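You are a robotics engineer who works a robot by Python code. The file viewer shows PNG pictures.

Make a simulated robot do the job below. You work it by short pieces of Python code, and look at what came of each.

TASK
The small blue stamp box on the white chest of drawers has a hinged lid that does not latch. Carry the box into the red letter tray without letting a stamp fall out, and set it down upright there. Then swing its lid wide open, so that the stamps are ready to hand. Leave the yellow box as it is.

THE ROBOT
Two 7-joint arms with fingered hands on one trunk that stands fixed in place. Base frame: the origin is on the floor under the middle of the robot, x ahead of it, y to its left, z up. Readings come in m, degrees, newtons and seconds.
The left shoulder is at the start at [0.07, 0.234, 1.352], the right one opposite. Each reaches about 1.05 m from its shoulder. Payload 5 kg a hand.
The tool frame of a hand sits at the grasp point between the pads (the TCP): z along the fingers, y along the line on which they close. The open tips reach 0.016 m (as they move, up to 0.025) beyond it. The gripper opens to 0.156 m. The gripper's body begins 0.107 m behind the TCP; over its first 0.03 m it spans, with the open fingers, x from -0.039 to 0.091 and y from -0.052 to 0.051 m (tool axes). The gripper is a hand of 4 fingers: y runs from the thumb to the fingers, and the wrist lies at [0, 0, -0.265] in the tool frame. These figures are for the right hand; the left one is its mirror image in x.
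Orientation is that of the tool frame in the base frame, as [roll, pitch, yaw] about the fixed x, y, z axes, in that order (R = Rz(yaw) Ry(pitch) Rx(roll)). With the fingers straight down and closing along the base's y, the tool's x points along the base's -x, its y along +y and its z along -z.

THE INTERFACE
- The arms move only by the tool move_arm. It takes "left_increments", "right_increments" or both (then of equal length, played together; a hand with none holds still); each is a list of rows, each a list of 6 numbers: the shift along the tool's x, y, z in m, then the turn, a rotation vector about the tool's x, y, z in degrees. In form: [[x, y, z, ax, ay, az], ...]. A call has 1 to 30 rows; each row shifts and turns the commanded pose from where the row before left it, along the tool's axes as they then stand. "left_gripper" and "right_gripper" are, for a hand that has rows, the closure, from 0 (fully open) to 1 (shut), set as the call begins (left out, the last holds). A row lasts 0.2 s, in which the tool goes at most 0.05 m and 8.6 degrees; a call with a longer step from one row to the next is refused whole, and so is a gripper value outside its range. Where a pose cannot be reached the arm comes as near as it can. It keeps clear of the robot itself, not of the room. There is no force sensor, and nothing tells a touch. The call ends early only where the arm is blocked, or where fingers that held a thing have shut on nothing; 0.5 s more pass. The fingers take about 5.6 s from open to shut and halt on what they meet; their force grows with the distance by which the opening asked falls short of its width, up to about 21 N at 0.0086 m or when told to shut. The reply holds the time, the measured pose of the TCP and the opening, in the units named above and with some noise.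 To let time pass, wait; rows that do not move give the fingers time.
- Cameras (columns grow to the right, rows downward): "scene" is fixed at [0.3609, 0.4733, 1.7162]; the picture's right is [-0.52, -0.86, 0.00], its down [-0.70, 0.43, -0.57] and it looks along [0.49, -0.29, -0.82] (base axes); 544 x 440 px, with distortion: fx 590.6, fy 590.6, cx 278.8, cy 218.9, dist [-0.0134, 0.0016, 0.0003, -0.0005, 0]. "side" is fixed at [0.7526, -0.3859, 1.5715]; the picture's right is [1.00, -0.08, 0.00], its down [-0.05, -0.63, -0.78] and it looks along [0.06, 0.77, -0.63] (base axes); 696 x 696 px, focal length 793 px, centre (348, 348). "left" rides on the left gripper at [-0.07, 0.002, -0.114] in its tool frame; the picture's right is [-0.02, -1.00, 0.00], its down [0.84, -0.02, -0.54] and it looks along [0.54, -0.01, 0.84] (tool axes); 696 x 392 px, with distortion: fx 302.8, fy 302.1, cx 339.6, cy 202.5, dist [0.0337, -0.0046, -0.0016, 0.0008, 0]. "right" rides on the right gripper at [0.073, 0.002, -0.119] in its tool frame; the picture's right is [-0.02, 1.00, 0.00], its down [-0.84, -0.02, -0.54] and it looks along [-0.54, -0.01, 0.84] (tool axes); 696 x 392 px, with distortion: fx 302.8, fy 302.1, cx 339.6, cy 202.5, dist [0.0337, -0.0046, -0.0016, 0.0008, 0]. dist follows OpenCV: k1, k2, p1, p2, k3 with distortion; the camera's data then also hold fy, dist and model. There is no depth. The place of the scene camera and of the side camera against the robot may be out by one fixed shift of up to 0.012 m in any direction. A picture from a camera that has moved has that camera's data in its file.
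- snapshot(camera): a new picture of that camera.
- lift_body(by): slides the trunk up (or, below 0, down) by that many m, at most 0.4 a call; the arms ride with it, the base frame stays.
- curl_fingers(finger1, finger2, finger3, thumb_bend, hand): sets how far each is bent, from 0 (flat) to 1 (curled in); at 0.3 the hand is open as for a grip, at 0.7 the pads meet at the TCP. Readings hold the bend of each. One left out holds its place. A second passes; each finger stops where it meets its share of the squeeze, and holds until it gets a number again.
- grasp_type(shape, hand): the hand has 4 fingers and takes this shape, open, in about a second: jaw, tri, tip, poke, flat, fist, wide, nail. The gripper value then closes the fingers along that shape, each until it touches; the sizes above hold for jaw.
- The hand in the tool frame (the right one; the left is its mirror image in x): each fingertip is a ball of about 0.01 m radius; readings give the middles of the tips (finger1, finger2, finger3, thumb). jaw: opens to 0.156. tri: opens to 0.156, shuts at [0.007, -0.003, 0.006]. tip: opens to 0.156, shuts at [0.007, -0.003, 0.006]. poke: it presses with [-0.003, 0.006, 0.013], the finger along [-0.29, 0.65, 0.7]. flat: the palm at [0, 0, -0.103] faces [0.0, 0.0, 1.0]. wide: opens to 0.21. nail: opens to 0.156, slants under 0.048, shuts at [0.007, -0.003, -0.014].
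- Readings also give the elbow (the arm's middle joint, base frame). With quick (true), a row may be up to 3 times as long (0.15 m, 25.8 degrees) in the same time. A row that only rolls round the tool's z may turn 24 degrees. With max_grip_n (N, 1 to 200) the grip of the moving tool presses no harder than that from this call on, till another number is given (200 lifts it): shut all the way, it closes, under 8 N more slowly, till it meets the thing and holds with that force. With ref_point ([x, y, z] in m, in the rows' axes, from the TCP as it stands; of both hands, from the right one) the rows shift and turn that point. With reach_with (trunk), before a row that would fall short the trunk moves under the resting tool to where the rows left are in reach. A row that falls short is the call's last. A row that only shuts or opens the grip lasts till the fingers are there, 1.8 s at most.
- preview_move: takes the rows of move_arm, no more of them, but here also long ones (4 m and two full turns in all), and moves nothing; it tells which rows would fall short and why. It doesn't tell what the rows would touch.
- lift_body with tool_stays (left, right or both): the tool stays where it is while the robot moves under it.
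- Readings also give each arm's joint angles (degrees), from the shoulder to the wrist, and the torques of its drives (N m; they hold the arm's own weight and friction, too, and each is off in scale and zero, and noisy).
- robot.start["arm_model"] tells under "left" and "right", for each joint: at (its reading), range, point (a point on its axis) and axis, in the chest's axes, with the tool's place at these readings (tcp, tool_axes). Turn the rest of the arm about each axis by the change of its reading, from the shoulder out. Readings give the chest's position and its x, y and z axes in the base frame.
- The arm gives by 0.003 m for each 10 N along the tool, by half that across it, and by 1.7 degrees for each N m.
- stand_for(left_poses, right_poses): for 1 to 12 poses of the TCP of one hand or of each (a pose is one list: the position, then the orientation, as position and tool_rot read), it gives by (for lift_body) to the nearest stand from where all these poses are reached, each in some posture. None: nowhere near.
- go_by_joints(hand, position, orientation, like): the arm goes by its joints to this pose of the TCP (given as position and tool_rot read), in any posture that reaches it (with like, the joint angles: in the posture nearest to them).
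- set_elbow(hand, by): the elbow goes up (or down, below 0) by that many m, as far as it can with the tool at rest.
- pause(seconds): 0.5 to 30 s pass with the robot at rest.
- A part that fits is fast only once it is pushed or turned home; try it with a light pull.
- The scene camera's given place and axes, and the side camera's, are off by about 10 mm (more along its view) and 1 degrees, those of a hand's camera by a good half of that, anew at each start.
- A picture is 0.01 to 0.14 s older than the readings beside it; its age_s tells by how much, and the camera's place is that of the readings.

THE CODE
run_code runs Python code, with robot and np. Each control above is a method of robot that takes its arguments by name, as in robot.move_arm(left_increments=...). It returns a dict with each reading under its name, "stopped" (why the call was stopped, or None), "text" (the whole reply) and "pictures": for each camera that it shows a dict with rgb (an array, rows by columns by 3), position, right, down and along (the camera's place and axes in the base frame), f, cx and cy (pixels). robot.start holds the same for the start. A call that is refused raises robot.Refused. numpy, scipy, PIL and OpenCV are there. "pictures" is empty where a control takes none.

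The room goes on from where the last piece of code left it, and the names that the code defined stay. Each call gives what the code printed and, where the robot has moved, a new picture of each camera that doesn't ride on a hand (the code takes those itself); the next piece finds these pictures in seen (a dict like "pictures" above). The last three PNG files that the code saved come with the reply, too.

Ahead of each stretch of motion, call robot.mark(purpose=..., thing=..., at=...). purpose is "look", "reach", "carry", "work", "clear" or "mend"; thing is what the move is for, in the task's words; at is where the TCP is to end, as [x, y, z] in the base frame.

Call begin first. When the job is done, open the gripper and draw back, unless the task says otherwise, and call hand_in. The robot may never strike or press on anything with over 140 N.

Request:
begin()

```text
The code runs in /workdir/runs/start0.
t: 0.0
left_position: [0.5353, 0.5121, 1.1456]
left_tool_rot: [-180.0, 0.0, 180.0]
left_finger_gap: 0.156
left_shape: jaw
left_bend: [0.3, 0.3, 0.3, 0.3]
left_fingertips: [[-0.0217, 0.0881, 0.0062], [0.0218, 0.0885, 0.0068], [0.0225, -0.088, 0.0053], [-0.0225, -0.0886, 0.0064]]
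left_joint angles: [-9.5, 102.1, 7.5, 92.3, -78.1, 87.4, -86.2]
left_joint torques: [20.29, 25.6, 14.96, -1.25, 1.0, 0.24, -0.14]
left_elbow: [0.1168, 0.578, 1.4247]
right_position: [0.5719, -0.0079, 1.1387]
right_tool_rot: [179.9, 0.0, -179.9]
right_finger_gap: 0.1559
right_shape: jaw
right_bend: [0.3, 0.3, 0.3, 0.3]
right_fingertips: [[0.0217, 0.0875, 0.0057], [-0.0217, 0.0864, 0.0061], [-0.0218, -0.087, 0.006], [0.0217, -0.0868, 0.0061]]
right_joint angles: [67.7, 26.0, -61.1, 110.1, 76.3, -113.6, -13.9]
right_joint torques: [18.91, -2.1, 18.59, 4.77, -0.97, -0.17, 0.27]
right_elbow: [0.3804, -0.3598, 1.2444]
trunk travel left (down, up): [-0.738, 0.202]
chest position: [0.0001, 0.0006, 1.3524]
chest axes: [[1.0, -0.0002, -0.0002], [0.0002, 1.0, -0.0002], [0.0002, 0.0002, 1.0]]
at 0 s; pictures: scene, side
```

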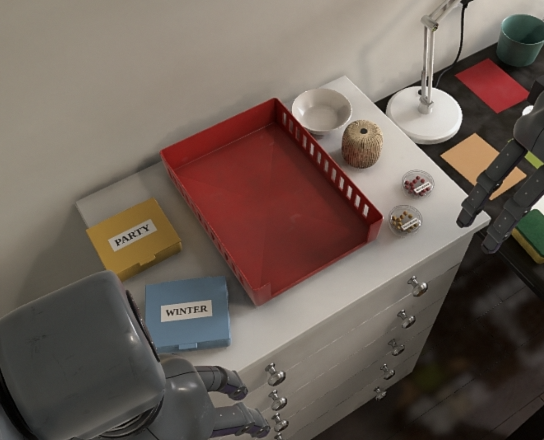

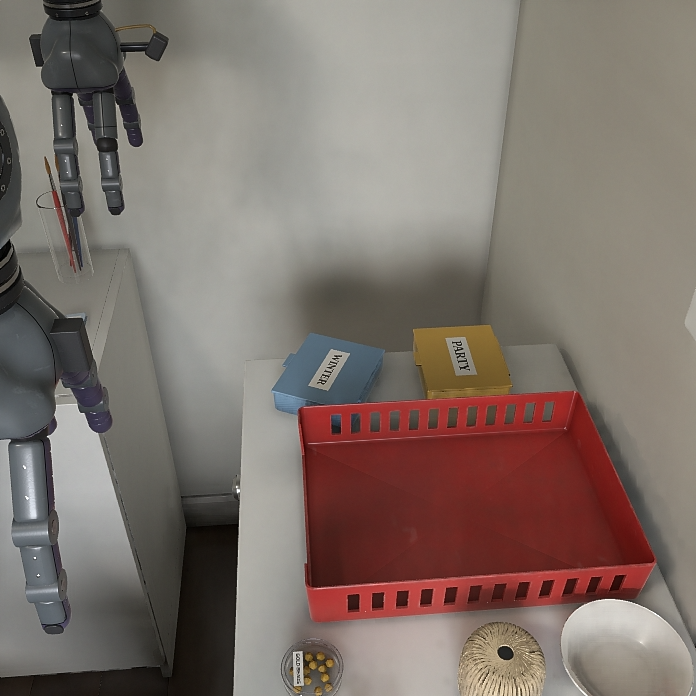

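```python
from PIL import Image
import cv2, os
print(os.getcwd())
print(robot.start.keys())
print({k:v for k,v in robot.start.items() if k not in ('pictures','text')})
P={}
for c in ['scene','side','left','right']:
    r=robot.snapshot(camera=c)
    P[c]=r['pictures'][c]
    print(c,{k:v for k,v in P[c].items() if k!='rgb'})
    Image.fromarray(P[c]['rgb']).save(f'{c}0.png')
def crop(p,box,s,name):
    im=Image.fromarray(p['rgb']).crop(box); im=im.resize((im.width*s,im.height*s),Image.BICUBIC); im.save(name)
crop(P['scene'],(70,180,270,380),5,'a.png')
crop(P['side'],(250,300,410,440),6,'b.png')
```

```text
/workdir/runs/start0
dict_keys(['stopped', 'text', 't', 'left_position', 'left_tool_rot', 'left_finger_gap', 'left_shape', 'left_bend', 'left_fingertips', 'left_joint angles', 'left_joint torques', 'left_elbow', 'right_position', 'right_tool_rot', 'right_finger_gap', 'right_shape', 'right_bend', 'right_fingertips', 'right_joint angles', 'right_joint torques', 'right_elbow', 'trunk travel left (down, up)', 'chest position', 'chest axes', 'pictures', 'arm_model'])
{'stopped': None, 't': 0.0, 'left_position': [0.5353, 0.5121, 1.1456], 'left_tool_rot': [-180.0, 0.0, 180.0], 'left_finger_gap': 0.156, 'left_shape': 'jaw', 'left_bend': [0.3, 0.3, 0.3, 0.3], 'left_fingertips': [[-0.0217, 0.0881, 0.0062], [0.0218, 0.0885, 0.0068], [0.0225, -0.088, 0.0053], [-0.0225, -0.0886, 0.0064]], 'left_joint angles': [-9.5, 102.1, 7.5, 92.3, -78.1, 87.4, -86.2], 'left_joint torques': [20.29, 25.6, 14.96, -1.25, 1.0, 0.24, -0.14], 'left_elbow': [0.1168, 0.578, 1.4247], 'right_position': [0.5719, -0.0079, 1.1387], 'right_tool_rot': [179.9, 0.0, -179.9], 'right_finger_gap': 0.1559, 'right_shape': 'jaw', 'right_bend': [0.3, 0.3, 0.3, 0.3], 'right_fingertips': [[0.0217, 0.0875, 0.0057], [-0.0217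, 0.0864, 0.0061], [-0.0218, -0.087, 0.006], [0.0217, -0.0868, 0.0061]], 'right_joint angles': [67.7, 26.0, -61.1, 110.1, 76.3, -113.6, -13.9], 'right_joint torques': [18.91, -2.1, 18.59, 4.77, -0.97, -0.17, 0.27], 'right_elbow': [0.3804, -0.3598, 1.2444], 'trunk travel left (down, up)': [-0.738, 0.202], 'chest position': [0.0001, 0.0006, 1.3524], 'chest axes': [[1.0, -0.0002, -0.0002], [0.0002, 1.0, -0.0002], [0.0002, 0.0002, 1.0]], 'arm_model': {'left': {'at': [-9.45, 102.14, 7.46, 92.31, -78.11, 87.36, -86.18], 'range': [[-66.0, 170.0], [-23.0, 147.0], [-147.0, 147.0], [2.0, 144.0], [-164.0, 164.0], [-115.0, 115.0], [-172.0, 172.0]], 'point': [[0.0698, 0.1567, 0.0001], [0.0698, 0.2333, 0.0001], [0.0734, 0.3364, 0.022], [0.1147, 0.576, 0.0719], [0.252, 0.599, 0.0724], [0.5339, 0.5122, 0.0592], [0.5339, 0.5122, 0.0042]], 'axis': [[0.0, -1.0, -0.0002], [0.9864, 0.0, -0.1641], [-0.0345, -0.9776, -0.2077], [-0.0311, 0.2087, -0.9775], [-0.9967, 0.0666, 0.0459], [0.0667, 0.9978, 0.0001], [-0.0001, -0.0001, 1.0]], 'slides': [False, False, False, False, False, False, False], 'tcp': [0.5339, 0.5122, -0.2054], 'tool_axes': [[-1.0, 0.0, -0.0001], [0.0, 1.0, 0.0001], [0.0001, 0.0001, -1.0]]}, 'right': {'at': [67.68, 26.05, -61.12, 110.12, 76.32, -113.57, -13.92], 'range': [[-66.0, 170.0], [-23.0, 147.0], [-147.0, 147.0], [2.0, 144.0], [-164.0, 164.0], [-115.0, 115.0], [-172.0, 172.0]], 'point': [[0.0698, -0.1573, 0.0001], [0.0698, -0.2339, 0.0], [0.1574, -0.2801, -0.0359], [0.3796, -0.3623, -0.11], [0.4411, -0.2466, -0.063], [0.5702, -0.0073, 0.0519], [0.5702, -0.0073, -0.0031]], 'axis': [[0.0, -1.0, -0.0002], [-0.3796, 0.0002, -0.9251], [0.8312, -0.439, -0.3412], [0.1362, -0.4341, 0.8905], [0.2203, 0.8897, 0.4], [0.9707, -0.2403, 0.0], [0.0001, 0.0002, -1.0]], 'slides': [False, False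, False, False, False, False, False], 'tcp': [0.5702, -0.0072, -0.2127], 'tool_axes': [[-1.0, -0.0002, -0.0001], [-0.0002, 1.0, 0.0002], [0.0001, 0.0002, -1.0]]}}}
scene {'position': array([0.3609, 0.4733, 1.7162]), 'right': array([-0.5167, -0.8562,  0.    ]), 'down': array([-0.7046,  0.4253, -0.568 ]), 'along': array([ 0.4863, -0.2935, -0.823 ]), 'f': 590.6, 'cx': 278.8, 'cy': 218.9, 'fy': 590.6, 'dist': array([-0.0134,  0.0016,  0.0003, -0.0005,  0.    ]), 'model': 'radial', 'age_s': 0.048}
side {'position': array([ 0.7526, -0.3859,  1.5715]), 'right': array([ 0.9966, -0.0823,  0.    ]), 'down': array([-0.052 , -0.6289, -0.7757]), 'along': array([ 0.0639,  0.7731, -0.6311]), 'f': 793.3, 'cx': 348.0, 'cy': 348.0, 'age_s': 0.047}
left {'position': array([0.6025, 0.5134, 1.2604]), 'right': array([ 0.0246, -0.9997, -0.001 ]), 'down': array([-0.8378, -0.0212,  0.5455]), 'along': array([-0.5453, -0.0126, -0.8381]), 'f': 302.8, 'cx': 339.6, 'cy': 202.5, 'fy': 302.1, 'dist': array([ 0.0337, -0.0046, -0.0016,  0.0008,  0.    ]), 'model': 'radial', 'age_s': 0.039}
right {'position': array([ 0.4979, -0.0047,  1.2586]), 'right': array([ 2.330e-02,  9.997e-01, -4.000e-04]), 'down': array([ 0.8386, -0.0193,  0.5444]), 'along': array([ 0.5442, -0.0131, -0.8389]), 'f': 302.8, 'cx': 339.6, 'cy': 202.5, 'fy': 302.1, 'dist': array([ 0.0337, -0.0046, -0.0016,  0.0008,  0.    ]), 'model': 'radial', 'age_s': 0.037}
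at 0 s; pictures: right0.png, a.png, b.png
```

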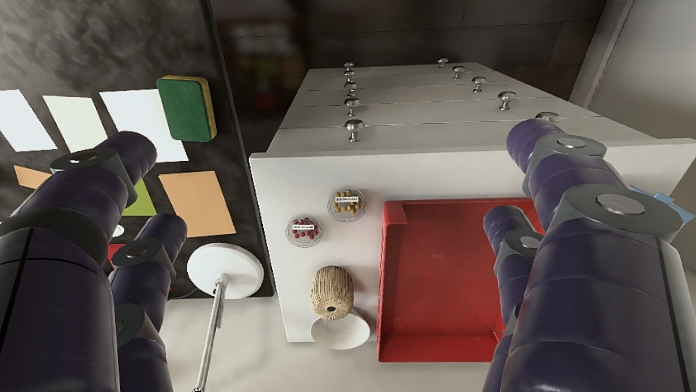

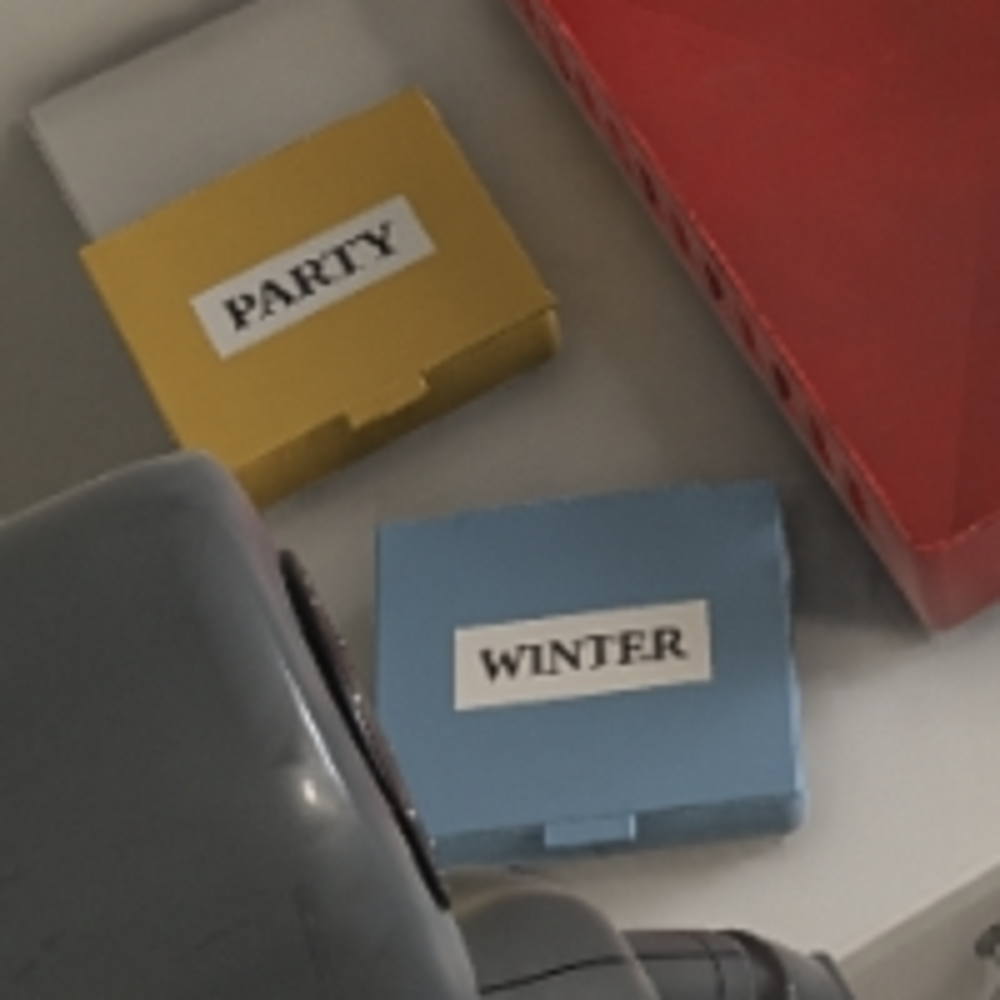

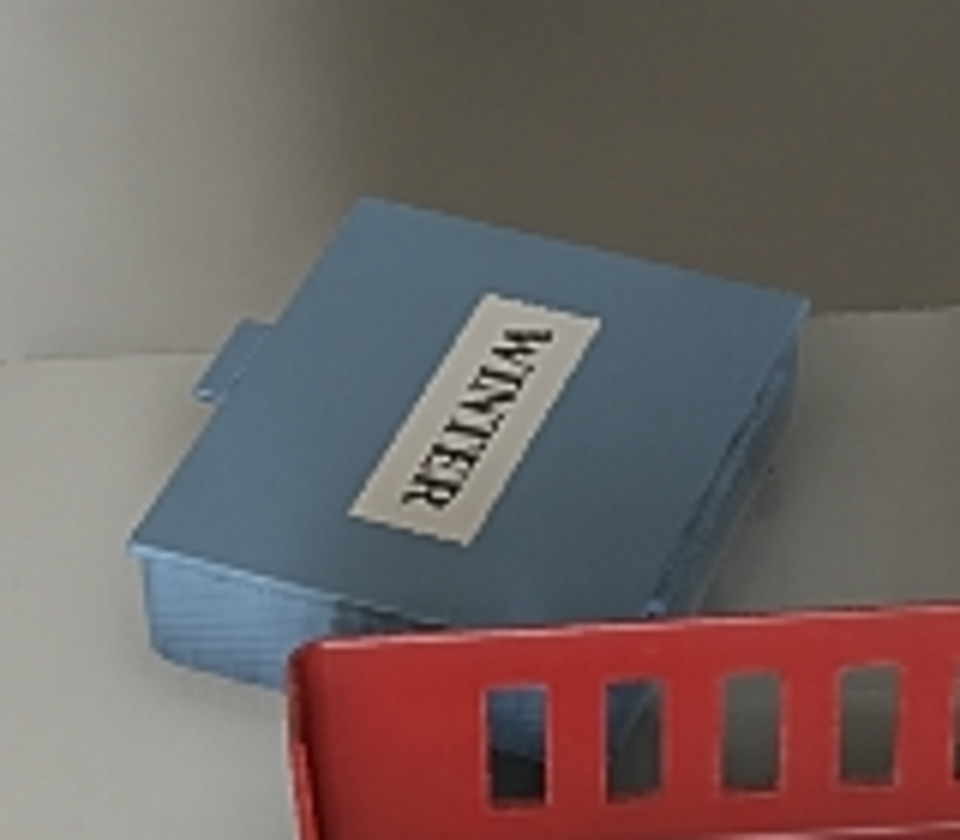

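View /workdir/runs/start0/left0.png

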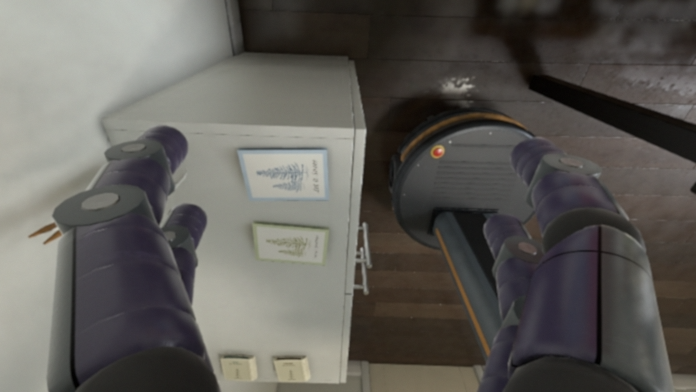

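```python
crop(P['scene'],(140,70,400,330),4,'a.png')
crop(P['side'],(230,300,696,696),2,'b.png')
crop(P['right'],(240,130,696,392),3,'c.png')
```

```text
at 0 s; pictures: a.png, b.png, c.png
```

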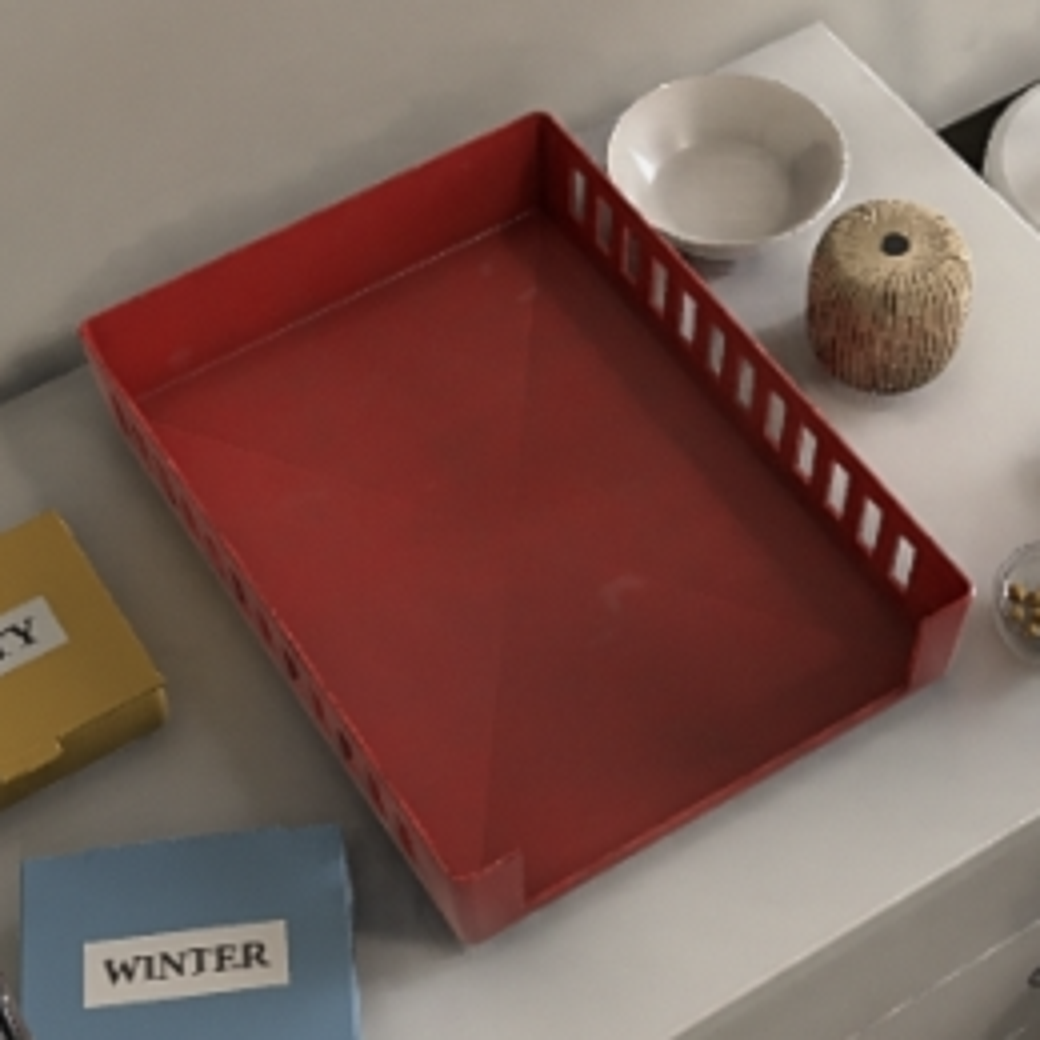

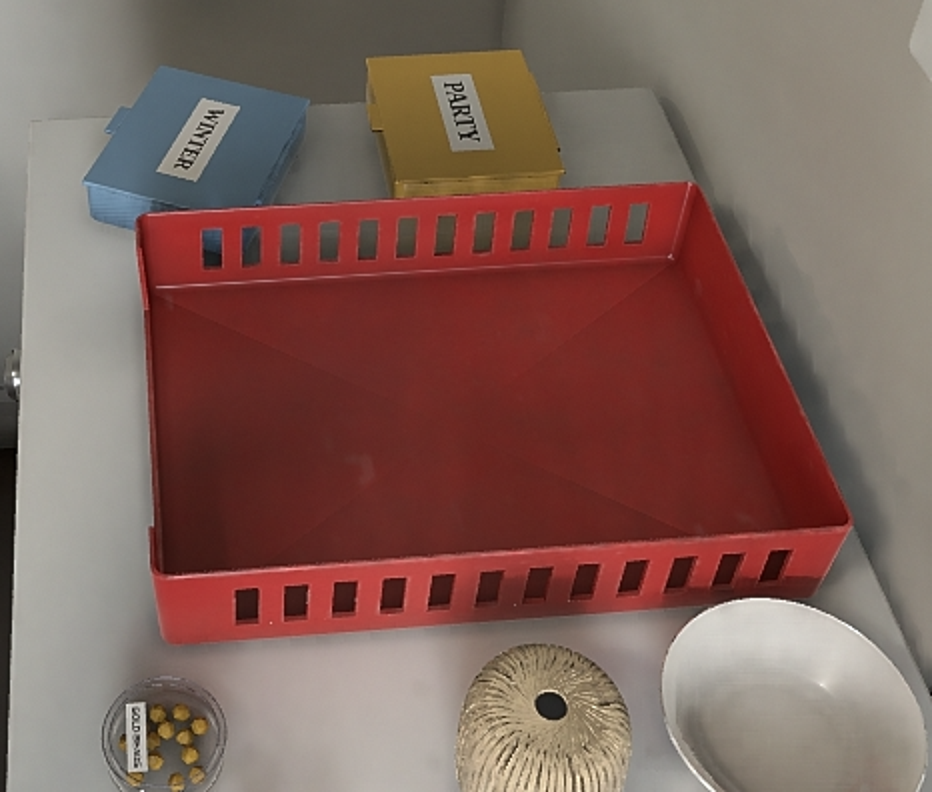

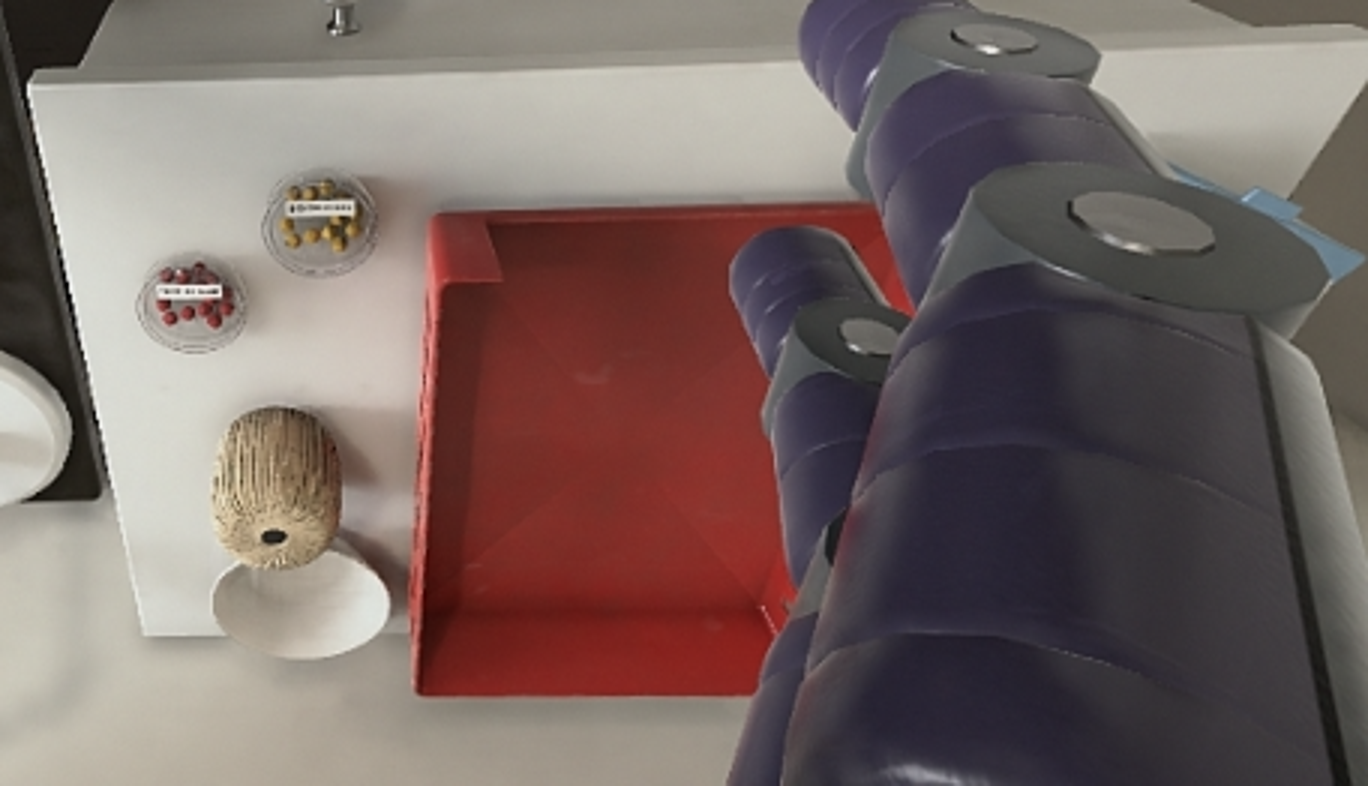

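```python
from scipy.spatial.transform import Rotation as Rot
np.set_printoptions(precision=4,suppress=True)
def Kd(p):
    K=np.array([[p['f'],0,p['cx']],[0,p.get('fy',p['f']),p['cy']],[0,0,1.]])
    return K,np.array(p.get('dist',np.zeros(5)),float)
def Rc(p):
    R=np.array([p['right'],p['down'],p['along']],float).T
    u,s,vt=np.linalg.svd(R); return u@vt
def ray(p,uv):
    K,d=Kd(p)
    n=cv2.undistortPoints(np.array([[uv]],float),K,d)[0,0]
    v=Rc(p)@np.array([n[0],n[1],1]); return np.array(p['position'],float),v/np.linalg.norm(v)
def proj(p,X):
    K,d=Kd(p); X=np.atleast_2d(X)
    Xc=(X-p['position'])@Rc(p)
    return cv2.projectPoints(Xc,np.zeros(3),np.zeros(3),K,d)[0][:,0]
def tri(obs):
    A=np.zeros((3,3));b=np.zeros(3);rs=[]
    for p,uv in obs:
        o,v=ray(p,uv);M=np.eye(3)-np.outer(v,v);A+=M;b+=M@o;rs.append((o,M))
    X=np.linalg.solve(A,b)
    return X,np.array([np.linalg.norm(M@(X-o)) for o,M in rs])
def onz(p,uv,z):
    o,v=ray(p,uv);return o+v*(z-o[2])/v[2]
def cp(x0,y0,s): return lambda x,y:(x0+(x+.5)/s-.5,y0+(y+.5)/s-.5)
sa=cp(70,180,5); sb=cp(250,300,6); sa2=cp(140,70,4); sb2=cp(230,300,2); rc=cp(240,130,3)
S,D,Rr=P['scene'],P['side'],P['right']
pts={
'lid BL':[(S,sa(378,523)),(D,sb(810,300))],
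'lid BR':[(S,sa(775,480)),(D,sb(632,655))],
'lid FR':[(S,sa(796,790)),(D,sb(128,545))],
'lid FL':[(D,sb(362,197)),(Rr,rc(1364,258))],
'lab BL':[(S,sa(455,630)),(D,sb(601,319))],
'lab BR':[(S,sa(707,600)),(D,sb(467,546))],
'lab FR':[(S,sa(711,679)),(D,sb(349,515))],
'lab FL':[(S,sa(456,710)),(D,sb(487,293))],
'tab L':[(S,sa(546,847)),(D,sb(243,320)),(Rr,rc(1301,207))],
'tab R':[(S,sa(634,838)),(D,sb(194,390)),(Rr,rc(1254,188))],
'tray BL':[(S,sa2(82,327)),(D,sb2(694,182))],
'tray BR':[(S,sa2(542,110)),(D,sb2(851,523)),(Rr,rc(417,694))],
'tray FR':[(S,sa2(974,590)),(D,sb2(154,574)),(Rr,rc(438,286))],
'tray FL':[(S,sa2(453,880)),(D,sb2(137,216))],
'tray FR bot':[(S,sa2(946,673)),(D,sb2(165,643)),(Rr,rc(432,215))],
'vase hole':[(S,sa2(895,243)),(D,sb2(550,704)),(Rr,rc(273,537))],
'chest BL':[(S,sa(30,110)),(D,sb2(652,88))],
'chest BR':[(S,sa2(820,22)),(Rr,rc(143,635))],
'chest FL':[(D,sb2(31,122)),(Rr,(697,141))],
'chest FR':[(S,(491,219)),(Rr,rc(28,85))],
'yel BL':[(S,sa(80,250)),(D,sb2(520,50))],
'yel BR':[(S,sa(418,88)),(D,sb2(566,171))],
'yel FR':[(S,sa(556,300)),(D,sb2(392,181))],
}
T={}
for k,o in pts.items():
    X,r=tri(o);T[k]=X;print(k,X,r)
```

```text
lid BL [0.8602 0.427  0.8943] [0.0107 0.0107]
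lid BR [0.8089 0.3133 0.8967] [0.0118 0.0118]
lid FR [0.7092 0.3574 0.8973] [0.0087 0.0087]
lid FL [0.7713 0.4943 0.8892] [0.0035 0.0035]
lab BL [0.8127 0.4222 0.8962] [0.0109 0.0109]
lab BR [0.7796 0.3509 0.8968] [0.0093 0.0093]
lab FR [0.7552 0.3624 0.8971] [0.0095 0.0095]
lab FL [0.788  0.4333 0.8964] [0.011 0.011]
tab L [0.7321 0.43   0.9021] [0.0116 0.0108 0.0057]
tab R [0.7215 0.4065 0.9018] [0.0115 0.0102 0.0048]
tray BL [1.0778 0.2959 0.9216] [0.0105 0.0105]
tray BR [1.0809 0.0534 0.9269] [0.008  0.0058 0.0047]
tray FR [0.7458 0.049  0.9319] [0.0058 0.0042 0.0027]
tray FL [0.7443 0.2933 0.9264] [0.0067 0.0067]
tray FR bot [0.7483 0.0525 0.8693] [0.007  0.0051 0.0041]
vase hole [ 0.9138 -0.0324  0.9359] [0.0052 0.0037 0.0033]
chest BL [1.1098 0.4641 0.8549] [0.0134 0.0134]
chest BR [ 1.0968 -0.1305  0.8765] [0.0005 0.0005]
chest FL [0.6777 0.4912 0.8421] [0.0001 0.0001]
chest FR [ 0.6602 -0.1258  0.8972] [0.0006 0.0006]
yel BL [1.0124 0.4706 0.8913] [0.0123 0.0123]
yel BR [1.0145 0.3444 0.8915] [0.0114 0.0114]
yel FR [0.9038 0.3421 0.8957] [0.0089 0.0089]
at 0 s; pictures: none, as the robot has not moved
```

```python
def RT(r,h):
    return Rot.from_euler('xyz',r[h+'_tool_rot'],degrees=True).as_matrix(),np.array(r[h+'_position'])
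def tips(r,h):
    R,t=RT(r,h);return np.array(r[h+'_fingertips'])@R.T+t
def overlay(p,X,box,s,name,rad=None,lines=None):
    im=Image.fromarray(p['rgb']).crop(box); im=np.array(im.resize((im.width*s,im.height*s),Image.BICUBIC))
    f=lambda uv:(int(round((uv[0]-box[0]+.5)*s-.5)),int(round((uv[1]-box[1]+.5)*s-.5)))
    if X is not None:
      for x,uv in zip(X,proj(p,X)):
        cv2.circle(im,f(uv),2,(0,255,0),-1)
        if rad: cv2.circle(im,f(uv),int(rad*p['f']*s/((x-p['position'])@p['along'])),(0,255,0),1)
    if lines is not None:
        for L in lines:
            U=proj(p,np.array(L))
            for a,b in zip(U[:-1],U[1:]): cv2.line(im,f(a),f(b),(0,255,0),1,cv2.LINE_AA)
    Image.fromarray(im).save(name)
r0=robot.start
X=np.vstack([tips(r0,'left'),tips(r0,'right')]);print(X)
print(proj(D,X));print(proj(S,X))
overlay(D,X,(20,80,180,240),6,'a.png',.01)
overlay(D,X,(0,380,160,660),4,'b.png',.01)
overlay(S,X,(430,160,544,280),6,'c1.png',.01)
overlay(S,X,(180,340,294,460),6,'c2.png',.01)
Image.fromarray(np.hstack([np.array(Image.open('c1.png')),np.array(Image.open('c2.png'))])).save('c.png')
os.remove('c1.png');os.remove('c2.png')
```

```text
[[ 0.557   0.6002  1.1394]
 [ 0.5135  0.6006  1.1388]
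 [ 0.5128  0.4241  1.1403]
 [ 0.5578  0.4235  1.1392]
 [ 0.55    0.0796  1.1332]
 [ 0.5934  0.0785  1.1328]
 [ 0.5939 -0.0949  1.1325]
 [ 0.5504 -0.0947  1.1324]]
[[133.7732 134.7783]
 [ 99.6064 136.2652]
 [ 73.3738 202.025 ]
 [114.5302 201.5445]
 [ 42.4196 421.5509]
 [ 98.4513 419.6401]
 [ 54.1941 615.2477]
 [-17.6886 620.3427]]
[[ 46.8941 487.6927]
 [ 63.0472 534.1886]
 [240.6259 427.8136]
 [219.1912 388.1119]
 [484.0192 245.0393]
 [459.8938 218.6409]
 [562.0045 161.4905]
 [587.7322 184.3582]]
at 0 s; pictures: a.png, b.png, c.png
```

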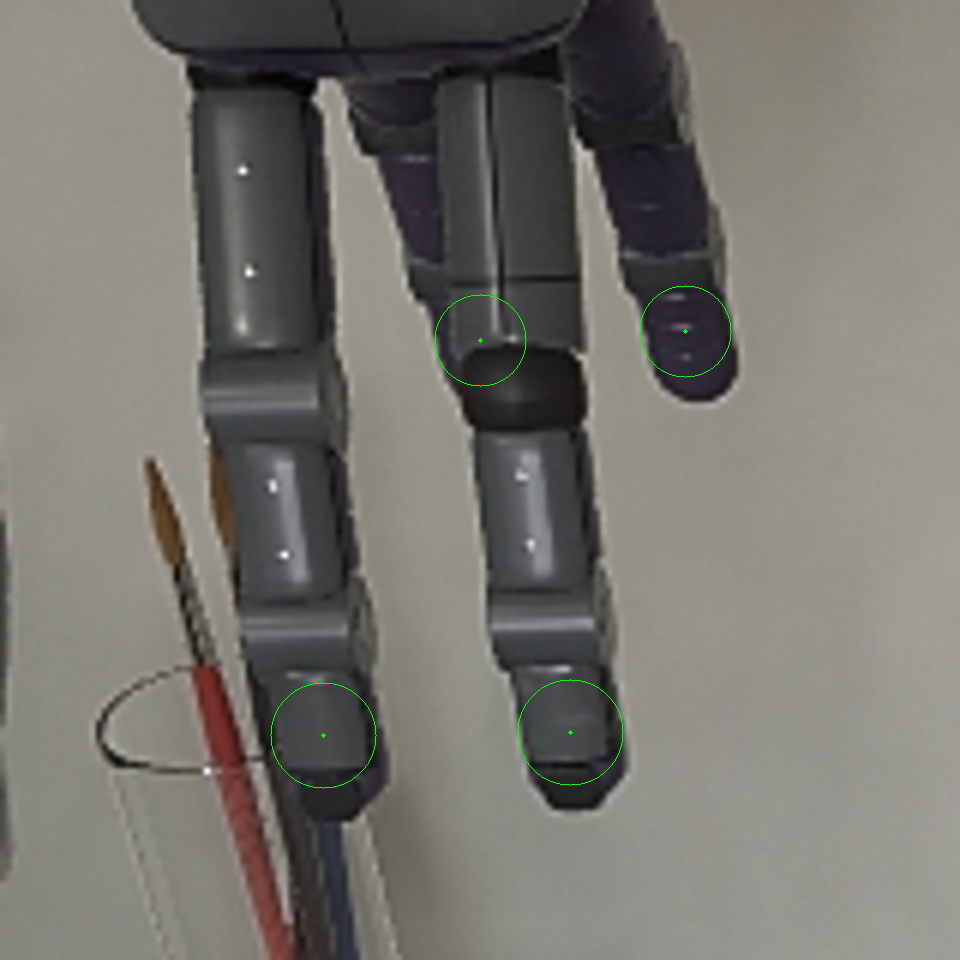

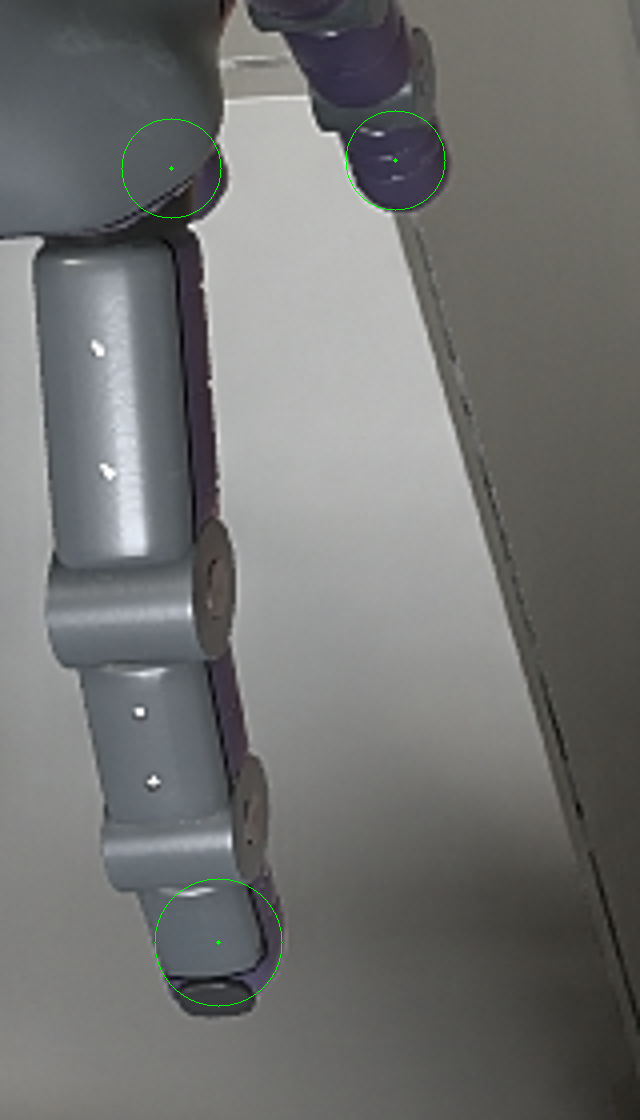

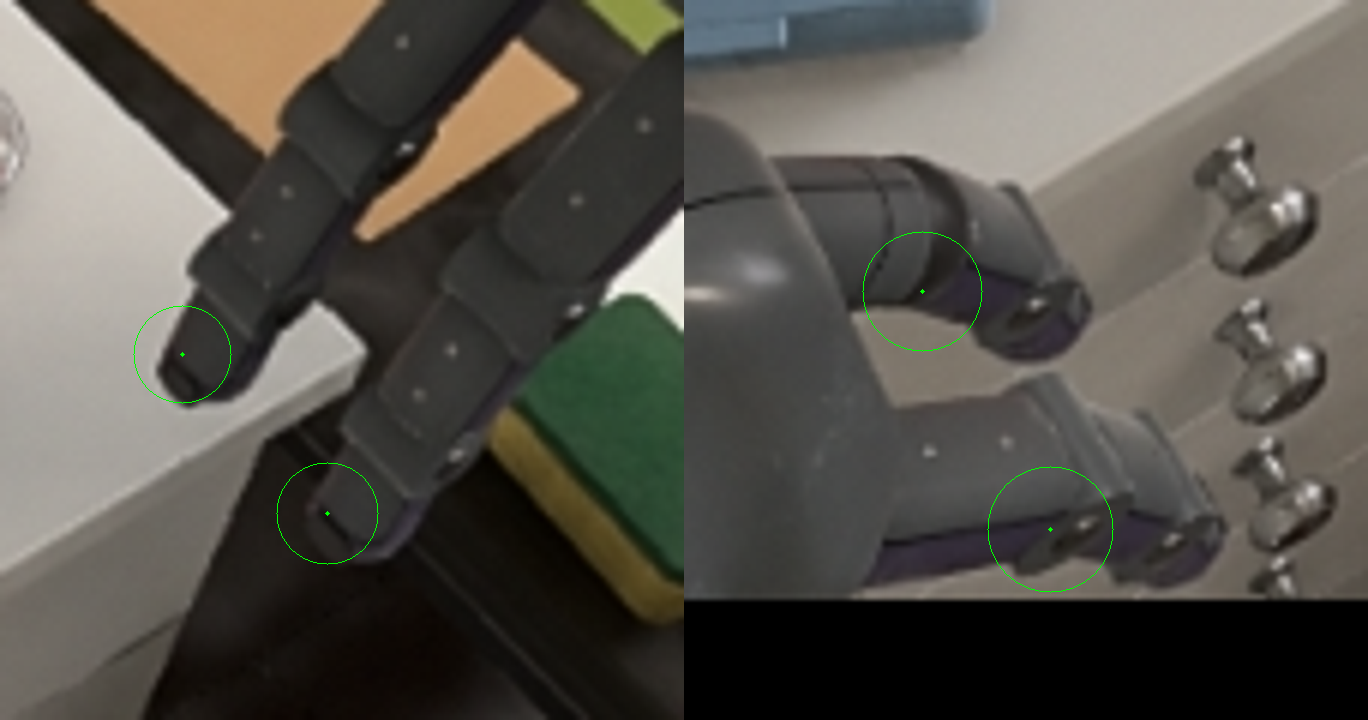

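```python
overlay(P['left'],tips(r0,'left'),(0,100,696,300),2,'a.png',.01)
overlay(P['right'],tips(r0,'right'),(0,100,696,300),2,'b.png',.01)
crop(D,(0,150,260,450),4,'c.png')
```

```text
at 0 s; pictures: a.png, b.png, c.png
```

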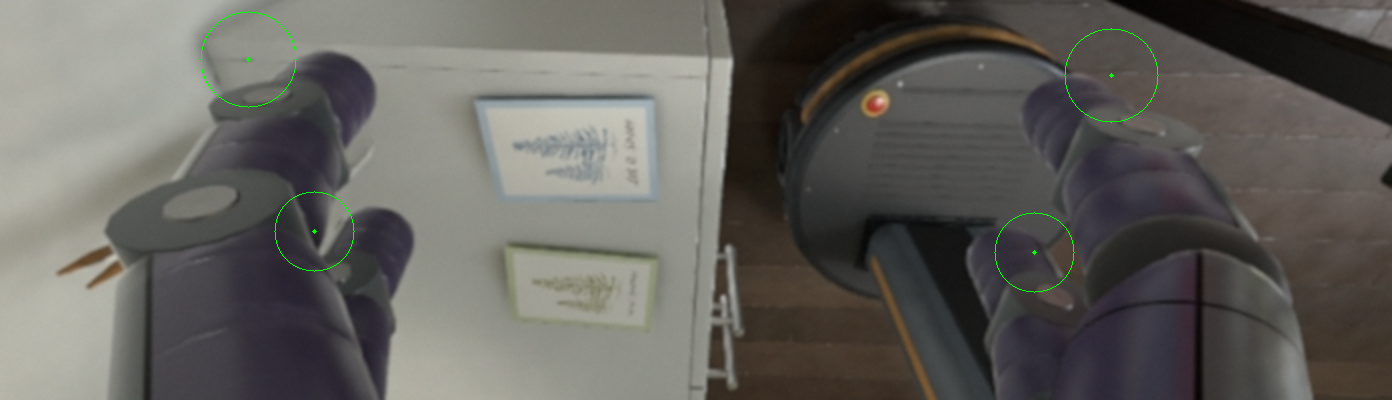

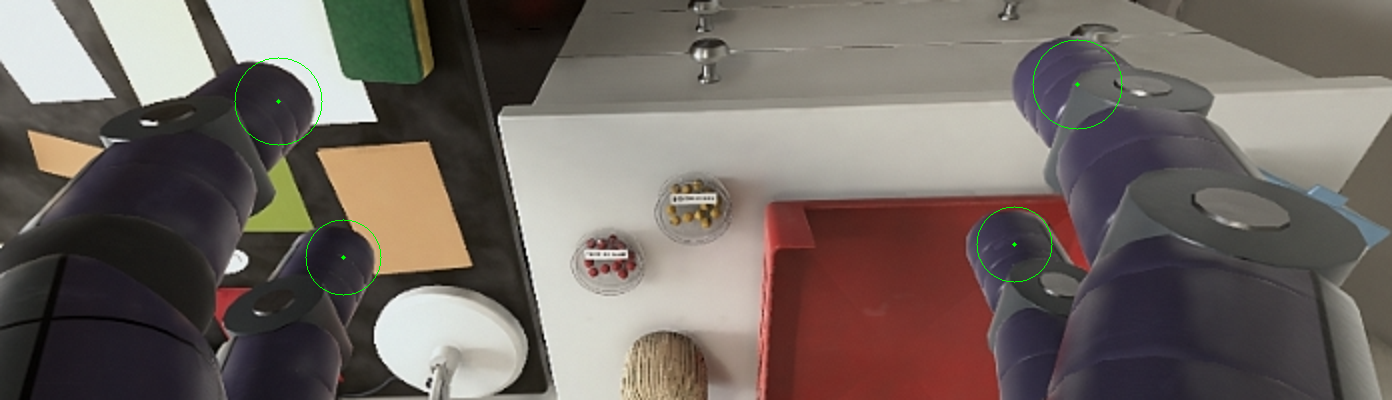

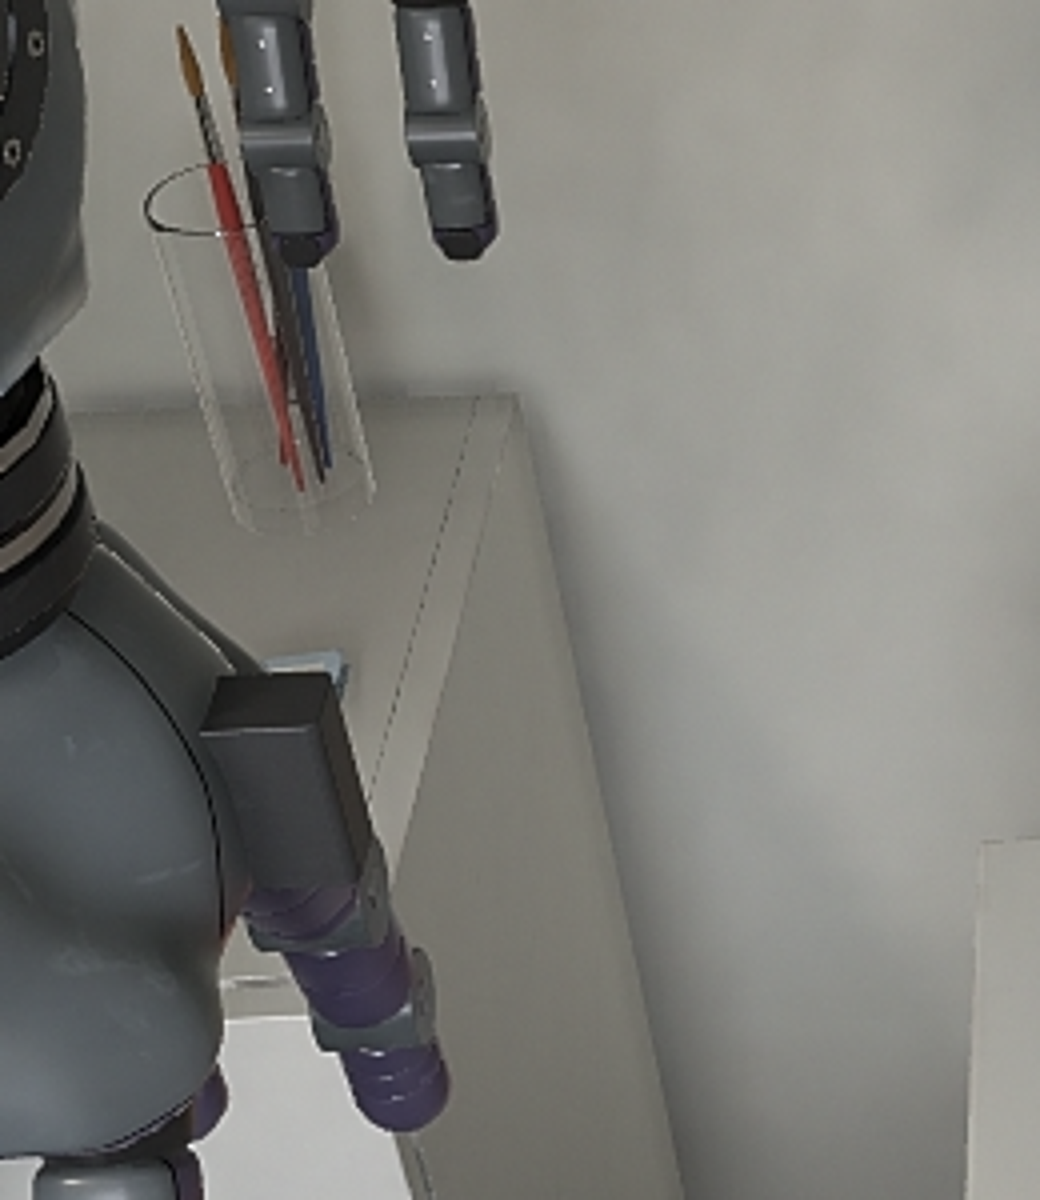

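```python
from scipy.optimize import least_squares
def corr(p,c):
    # c: 3 shift in cam axes, 3 rotvec in cam axes
    q=dict(p);R=Rc(p);q['position']=np.array(p['position'])+R@c[:3];R2=R@Rot.from_rotvec(c[3:]).as_matrix()
    q['right'],q['down'],q['along']=R2.T;return q
for c in P: P[c]['name']=c
L=P['left']
tl,tr=tips(r0,'left'),tips(r0,'right')
da=cp(20,80,6);db=cp(0,380,4);s1=cp(430,160,6);s2=cp(180,340,6);h=cp(0,100,2)
ctrl=[(D,tl[0],da(695,358),1.2),(D,tl[2],da(335,765),1.5),(D,tl[3],da(577,757),1.5),(D,tr[1],db(400,163),1.5),(D,tr[0],db(179,172),2),(D,tr[2],db(222,947),2.5),
(S,tr[1],s1(212,352),1.5),(S,tr[0],s1(366,510),1.5),(S,tl[3],s2(346,302),1.5),(S,tl[2],s2(478,527),1.5),
(L,tl[0],h(331,94),4),(L,tl[1],h(378,243),4),(L,tl[3],h(1063,115),4),(L,tl[2],h(1002,263),4),
(Rr,tr[3],h(265,106),4),(Rr,tr[2],h(335,260),4),(Rr,tr[0],h(1062,84),4),(Rr,tr[1],h(1006,246),4)]
pts['cab']=[(D,cp(0,150,4)(517,394)),(L,(102.5,120))]
planes={'lid':['lid BL','lid BR','lid FR','lid FL','lab BL','lab BR','lab FR','lab FL','tab L','tab R'],'rim':['tray BL','tray BR','tray FR','tray FL'],'top':['chest BL','chest BR','chest FL','chest FR','tray FR bot'],'yel':['yel BL','yel BR','yel FR']}
sig={'lid BR':3,'tray FR bot':2,'tray FR':1.5,'tray FL':1.5,'tray BL':1.5,'tray BR':1.5,'chest FL':2,'chest FR':1.5,'yel FR':2,'yel BR':2,'cab':2}
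names=['scene','side','left','right']
def BA(pts,ctrl,planes,verbose=True):
    keys=list(pts);X0=np.array([tri(pts[k])[0] for k in keys])
    def res(x,show=False):
        C={n:x[6*i:6*i+6] for i,n in enumerate(names)};X=dict(zip(keys,x[24:].reshape(-1,3)));r=[]
        for n in names:
            s=np.array([.01,.01,.018,.014,.014,.014])*(1 if n in('scene','side') else .6)
            r+=list(C[n]/s)
        cache={}
        def cc(p):
            if id(p) not in cache: cache[id(p)]=corr(p,C[p['name']])
            return cache[id(p)]
        for p,Xk,uv,s in ctrl:
            e=proj(cc(p),Xk)[0]-uv;r+=list(e/s)
            if show:print('ctrl',p['name'],e.round(1))
        for k in keys:
            es=[]
            for p,uv in pts[k]:
                e=proj(cc(p),X[k])[0]-uv;r+=list(e/sig.get(k,.7));es.append(e.round(1))
            if show:print(k,X[k],*es)
        for n,ks in planes.items():
            z=np.array([X[k][2] for k in ks]);r+=list((z-z.mean())/.0007)
        return np.array(r)
    s=least_squares(res,np.r_[np.zeros(24),X0.ravel()],loss='soft_l1',x_scale=.01)
    if verbose: res(s.x,True)
    return {n:s.x[6*i:6*i+6] for i,n in enumerate(names)},dict(zip(keys,s.x[24:].reshape(-1,3)))
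C,T=BA(pts,ctrl,planes);print(C)
for a,b in [('lid BL','lid BR'),('lid FL','lid FR'),('lid FL','lid BL'),('lid FR','lid BR'),('tab L','tab R'),('lab FL','lab FR')]:
    d=T[b]-T[a];print(a,b,np.linalg.norm(d),np.degrees(np.arctan2(d[1],d[0])))
```

```text
ctrl side [0.1 0.1]
ctrl side [-0.  -0.9]
ctrl side [ 0.4 -0.1]
ctrl side [-0.3  1.1]
ctrl side [-0.4  0.7]
ctrl side [-0.2 -2.2]
ctrl scene [0.9 0.2]
ctrl scene [-0.5 -0.9]
ctrl scene [-0.2  0. ]
ctrl scene [-0.3  0.3]
ctrl left [-0.2  1.6]
ctrl left [-1.2 -0.8]
ctrl left [ 0.2 -1.2]
ctrl left [ 0.4 -0.8]
ctrl right [0.8 0.4]
ctrl right [-0.4  0.3]
ctrl right [0.6 0.2]
ctrl right [-1.1 -0.5]
lid BL [0.8704 0.4405 0.8953] [0.1 0.1] [ 0.1 -0.1]
lid BR [0.8182 0.3255 0.8953] [-1.7 -1.4] [-1.3  1. ]
lid FR [0.716  0.371  0.8952] [0.5 0.1] [ 0.2 -0.4]
lid FL [0.7707 0.4878 0.8954] [ 0.  -0.4] [-0.2 -0.2]
lab BL [0.8223 0.4365 0.8955] [-0.3  0. ] [-0.1  0.4]
lab BR [0.7879 0.3638 0.8953] [0.1 0.1] [ 0.1 -0. ]
lab FR [0.7632 0.3758 0.8953] [0. 0.] [ 0. -0.]
lab FL [0.7973 0.4481 0.8955] [-0.2 -0. ] [-0.1  0.3]
tab L [0.7415 0.4446 0.8953] [-0.2  0. ] [-0.3 -0.3] [-0.3  0.1]
tab R [0.7304 0.42   0.8951] [ 0.  -0.6] [-0.1  0.3] [ 0.4 -0. ]
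tray BL [1.089  0.3036 0.9258] [-0.3 -0.3] [-0.2  0.2]
tray BR [1.0903 0.0549 0.9258] [-0.   0.1] [-0.1 -0. ] [-0.2  0.3]
tray FR [0.7509 0.0536 0.9259] [ 0.3 -0.2] [0.6 0.3] [ 0.6 -1. ]
tray FL [0.7507 0.3039 0.9257] [1.3 0.4] [ 0.6 -0.9]
tray FR bot [0.7542 0.0579 0.8602] [-0.2  0.2] [0.6 0.3] [ 0.1 -1.1]
vase hole [ 0.9203 -0.0308  0.9326] [0.1 0.3] [0. 0.] [0.  0.2]
chest BL [1.1233 0.4756 0.8601] [-0.1 -0.2] [-0.1  0. ]
chest BR [ 1.1233 -0.1398  0.8602] [-0.   0.1] [-0.1  0.1]
chest FL [0.6767 0.4707 0.8601] [-0.9  2.1] [1.  2.3]
chest FR [ 0.6758 -0.1382  0.8602] [-0.5 -0.5] [-0.1 -0.6]
yel BL [1.0248 0.483  0.8955] [0. 0.] [ 0. -0.]
yel BR [1.0257 0.3538 0.8954] [-0.2 -0.8] [-0.4 -0. ]
yel FR [0.9139 0.3536 0.8955] [0.4 0.9] [ 0.6 -0.1]
cab [0.4526 0.8842 0.805 ] [0.3 0. ] [0.  0.2]
{'scene': array([-0.0026, -0.0076, -0.0207, -0.0016, -0.0138,  0.0295]), 'side': array([ 0.0046,  0.0006, -0.0063,  0.0037, -0.0048,  0.0015]), 'left': array([-0.0038, -0.004 , -0.0217,  0.0002, -0.0007, -0.0033]), 'right': array([ 0.0044, -0.0009, -0.0003, -0.002 , -0.0097,  0.0049])}
lid BL lid BR 0.1263354031023564 -114.44034731570063
lid FL lid FR 0.12896636385357346 -115.0981970272748
lid FL lid BL 0.11032238650845488 -25.372201629322984
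lid FR lid BR 0.11179164848815797 -24.01590114664951
tab L tab R 0.026915666024669296 -114.29606168393657
lab FL lab FR 0.08000459536790622 -115.23244767925195
at 0 s; pictures: none, as the robot has not moved
```

```python
def cam(p,name): 
    p['name']=name; return corr(p,C[name])
Sc,Dc,Lc,Rc_=[cam(P[n],n) for n in names]
def on_tool_x(pc,r,hand,uv,x):
    R,t=RT(r,hand);o,v=ray(pc,uv);o=R.T@(o-t);v=R.T@v;return o+v*(x-o[0])/v[0]
for x in (0.032,0.034):
    print('f1 DIP',on_tool_x(Rc_,r0,'right',h(1143,87),x),'PIP',on_tool_x(Rc_,r0,'right',h(1241,209),x),'thumb DIP',on_tool_x(Rc_,r0,'right',h(170,116),x))
    print('f2 DIP',on_tool_x(Rc_,r0,'right',h(1061,285),x-.044),'f3 DIP',on_tool_x(Rc_,r0,'right',h(274,302),x-.044))
# average several frames to cut the grain
def avg(c,n=8):
    ps=[robot.snapshot(camera=c)['pictures'][c] for _ in range(n)]
    p=dict(ps[-1]);p['rgb']=np.mean([q['rgb'] for q in ps],0).round().astype(np.uint8)
    for k in ('position','right','down','along'): p[k]=np.mean([q[k] for q in ps],0)
    p['name']=c;return p
def cropg(p,box,s,name,g=1.5):
    im=Image.fromarray(np.clip(p['rgb']*g,0,255).astype(np.uint8)).crop(box); im=im.resize((im.width*s,im.height*s),Image.LANCZOS); im.save(name)
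Da=avg('side',4);Sa=avg('scene',4)
cropg(Da,(262,325,392,440),9,'a.png',1.4)
cropg(Da,(400,315,530,410),9,'b.png',1.4)
cropg(Sa,(135,215,255,365),8,'c.png',1.5)
```

```text
f1 DIP [ 0.032   0.0837 -0.0211] PIP [ 0.032   0.0724 -0.0579] thumb DIP [ 0.032  -0.0833 -0.0215]
f2 DIP [-0.012   0.084  -0.0207] f3 DIP [-0.012  -0.0834 -0.0209]
f1 DIP [ 0.034   0.0802 -0.0257] PIP [ 0.034   0.0694 -0.0608] thumb DIP [ 0.034  -0.079  -0.0261]
f2 DIP [-0.01    0.0822 -0.023 ] f3 DIP [-0.01   -0.0813 -0.0231]
at 0 s; pictures: a.png, b.png, c.png
```

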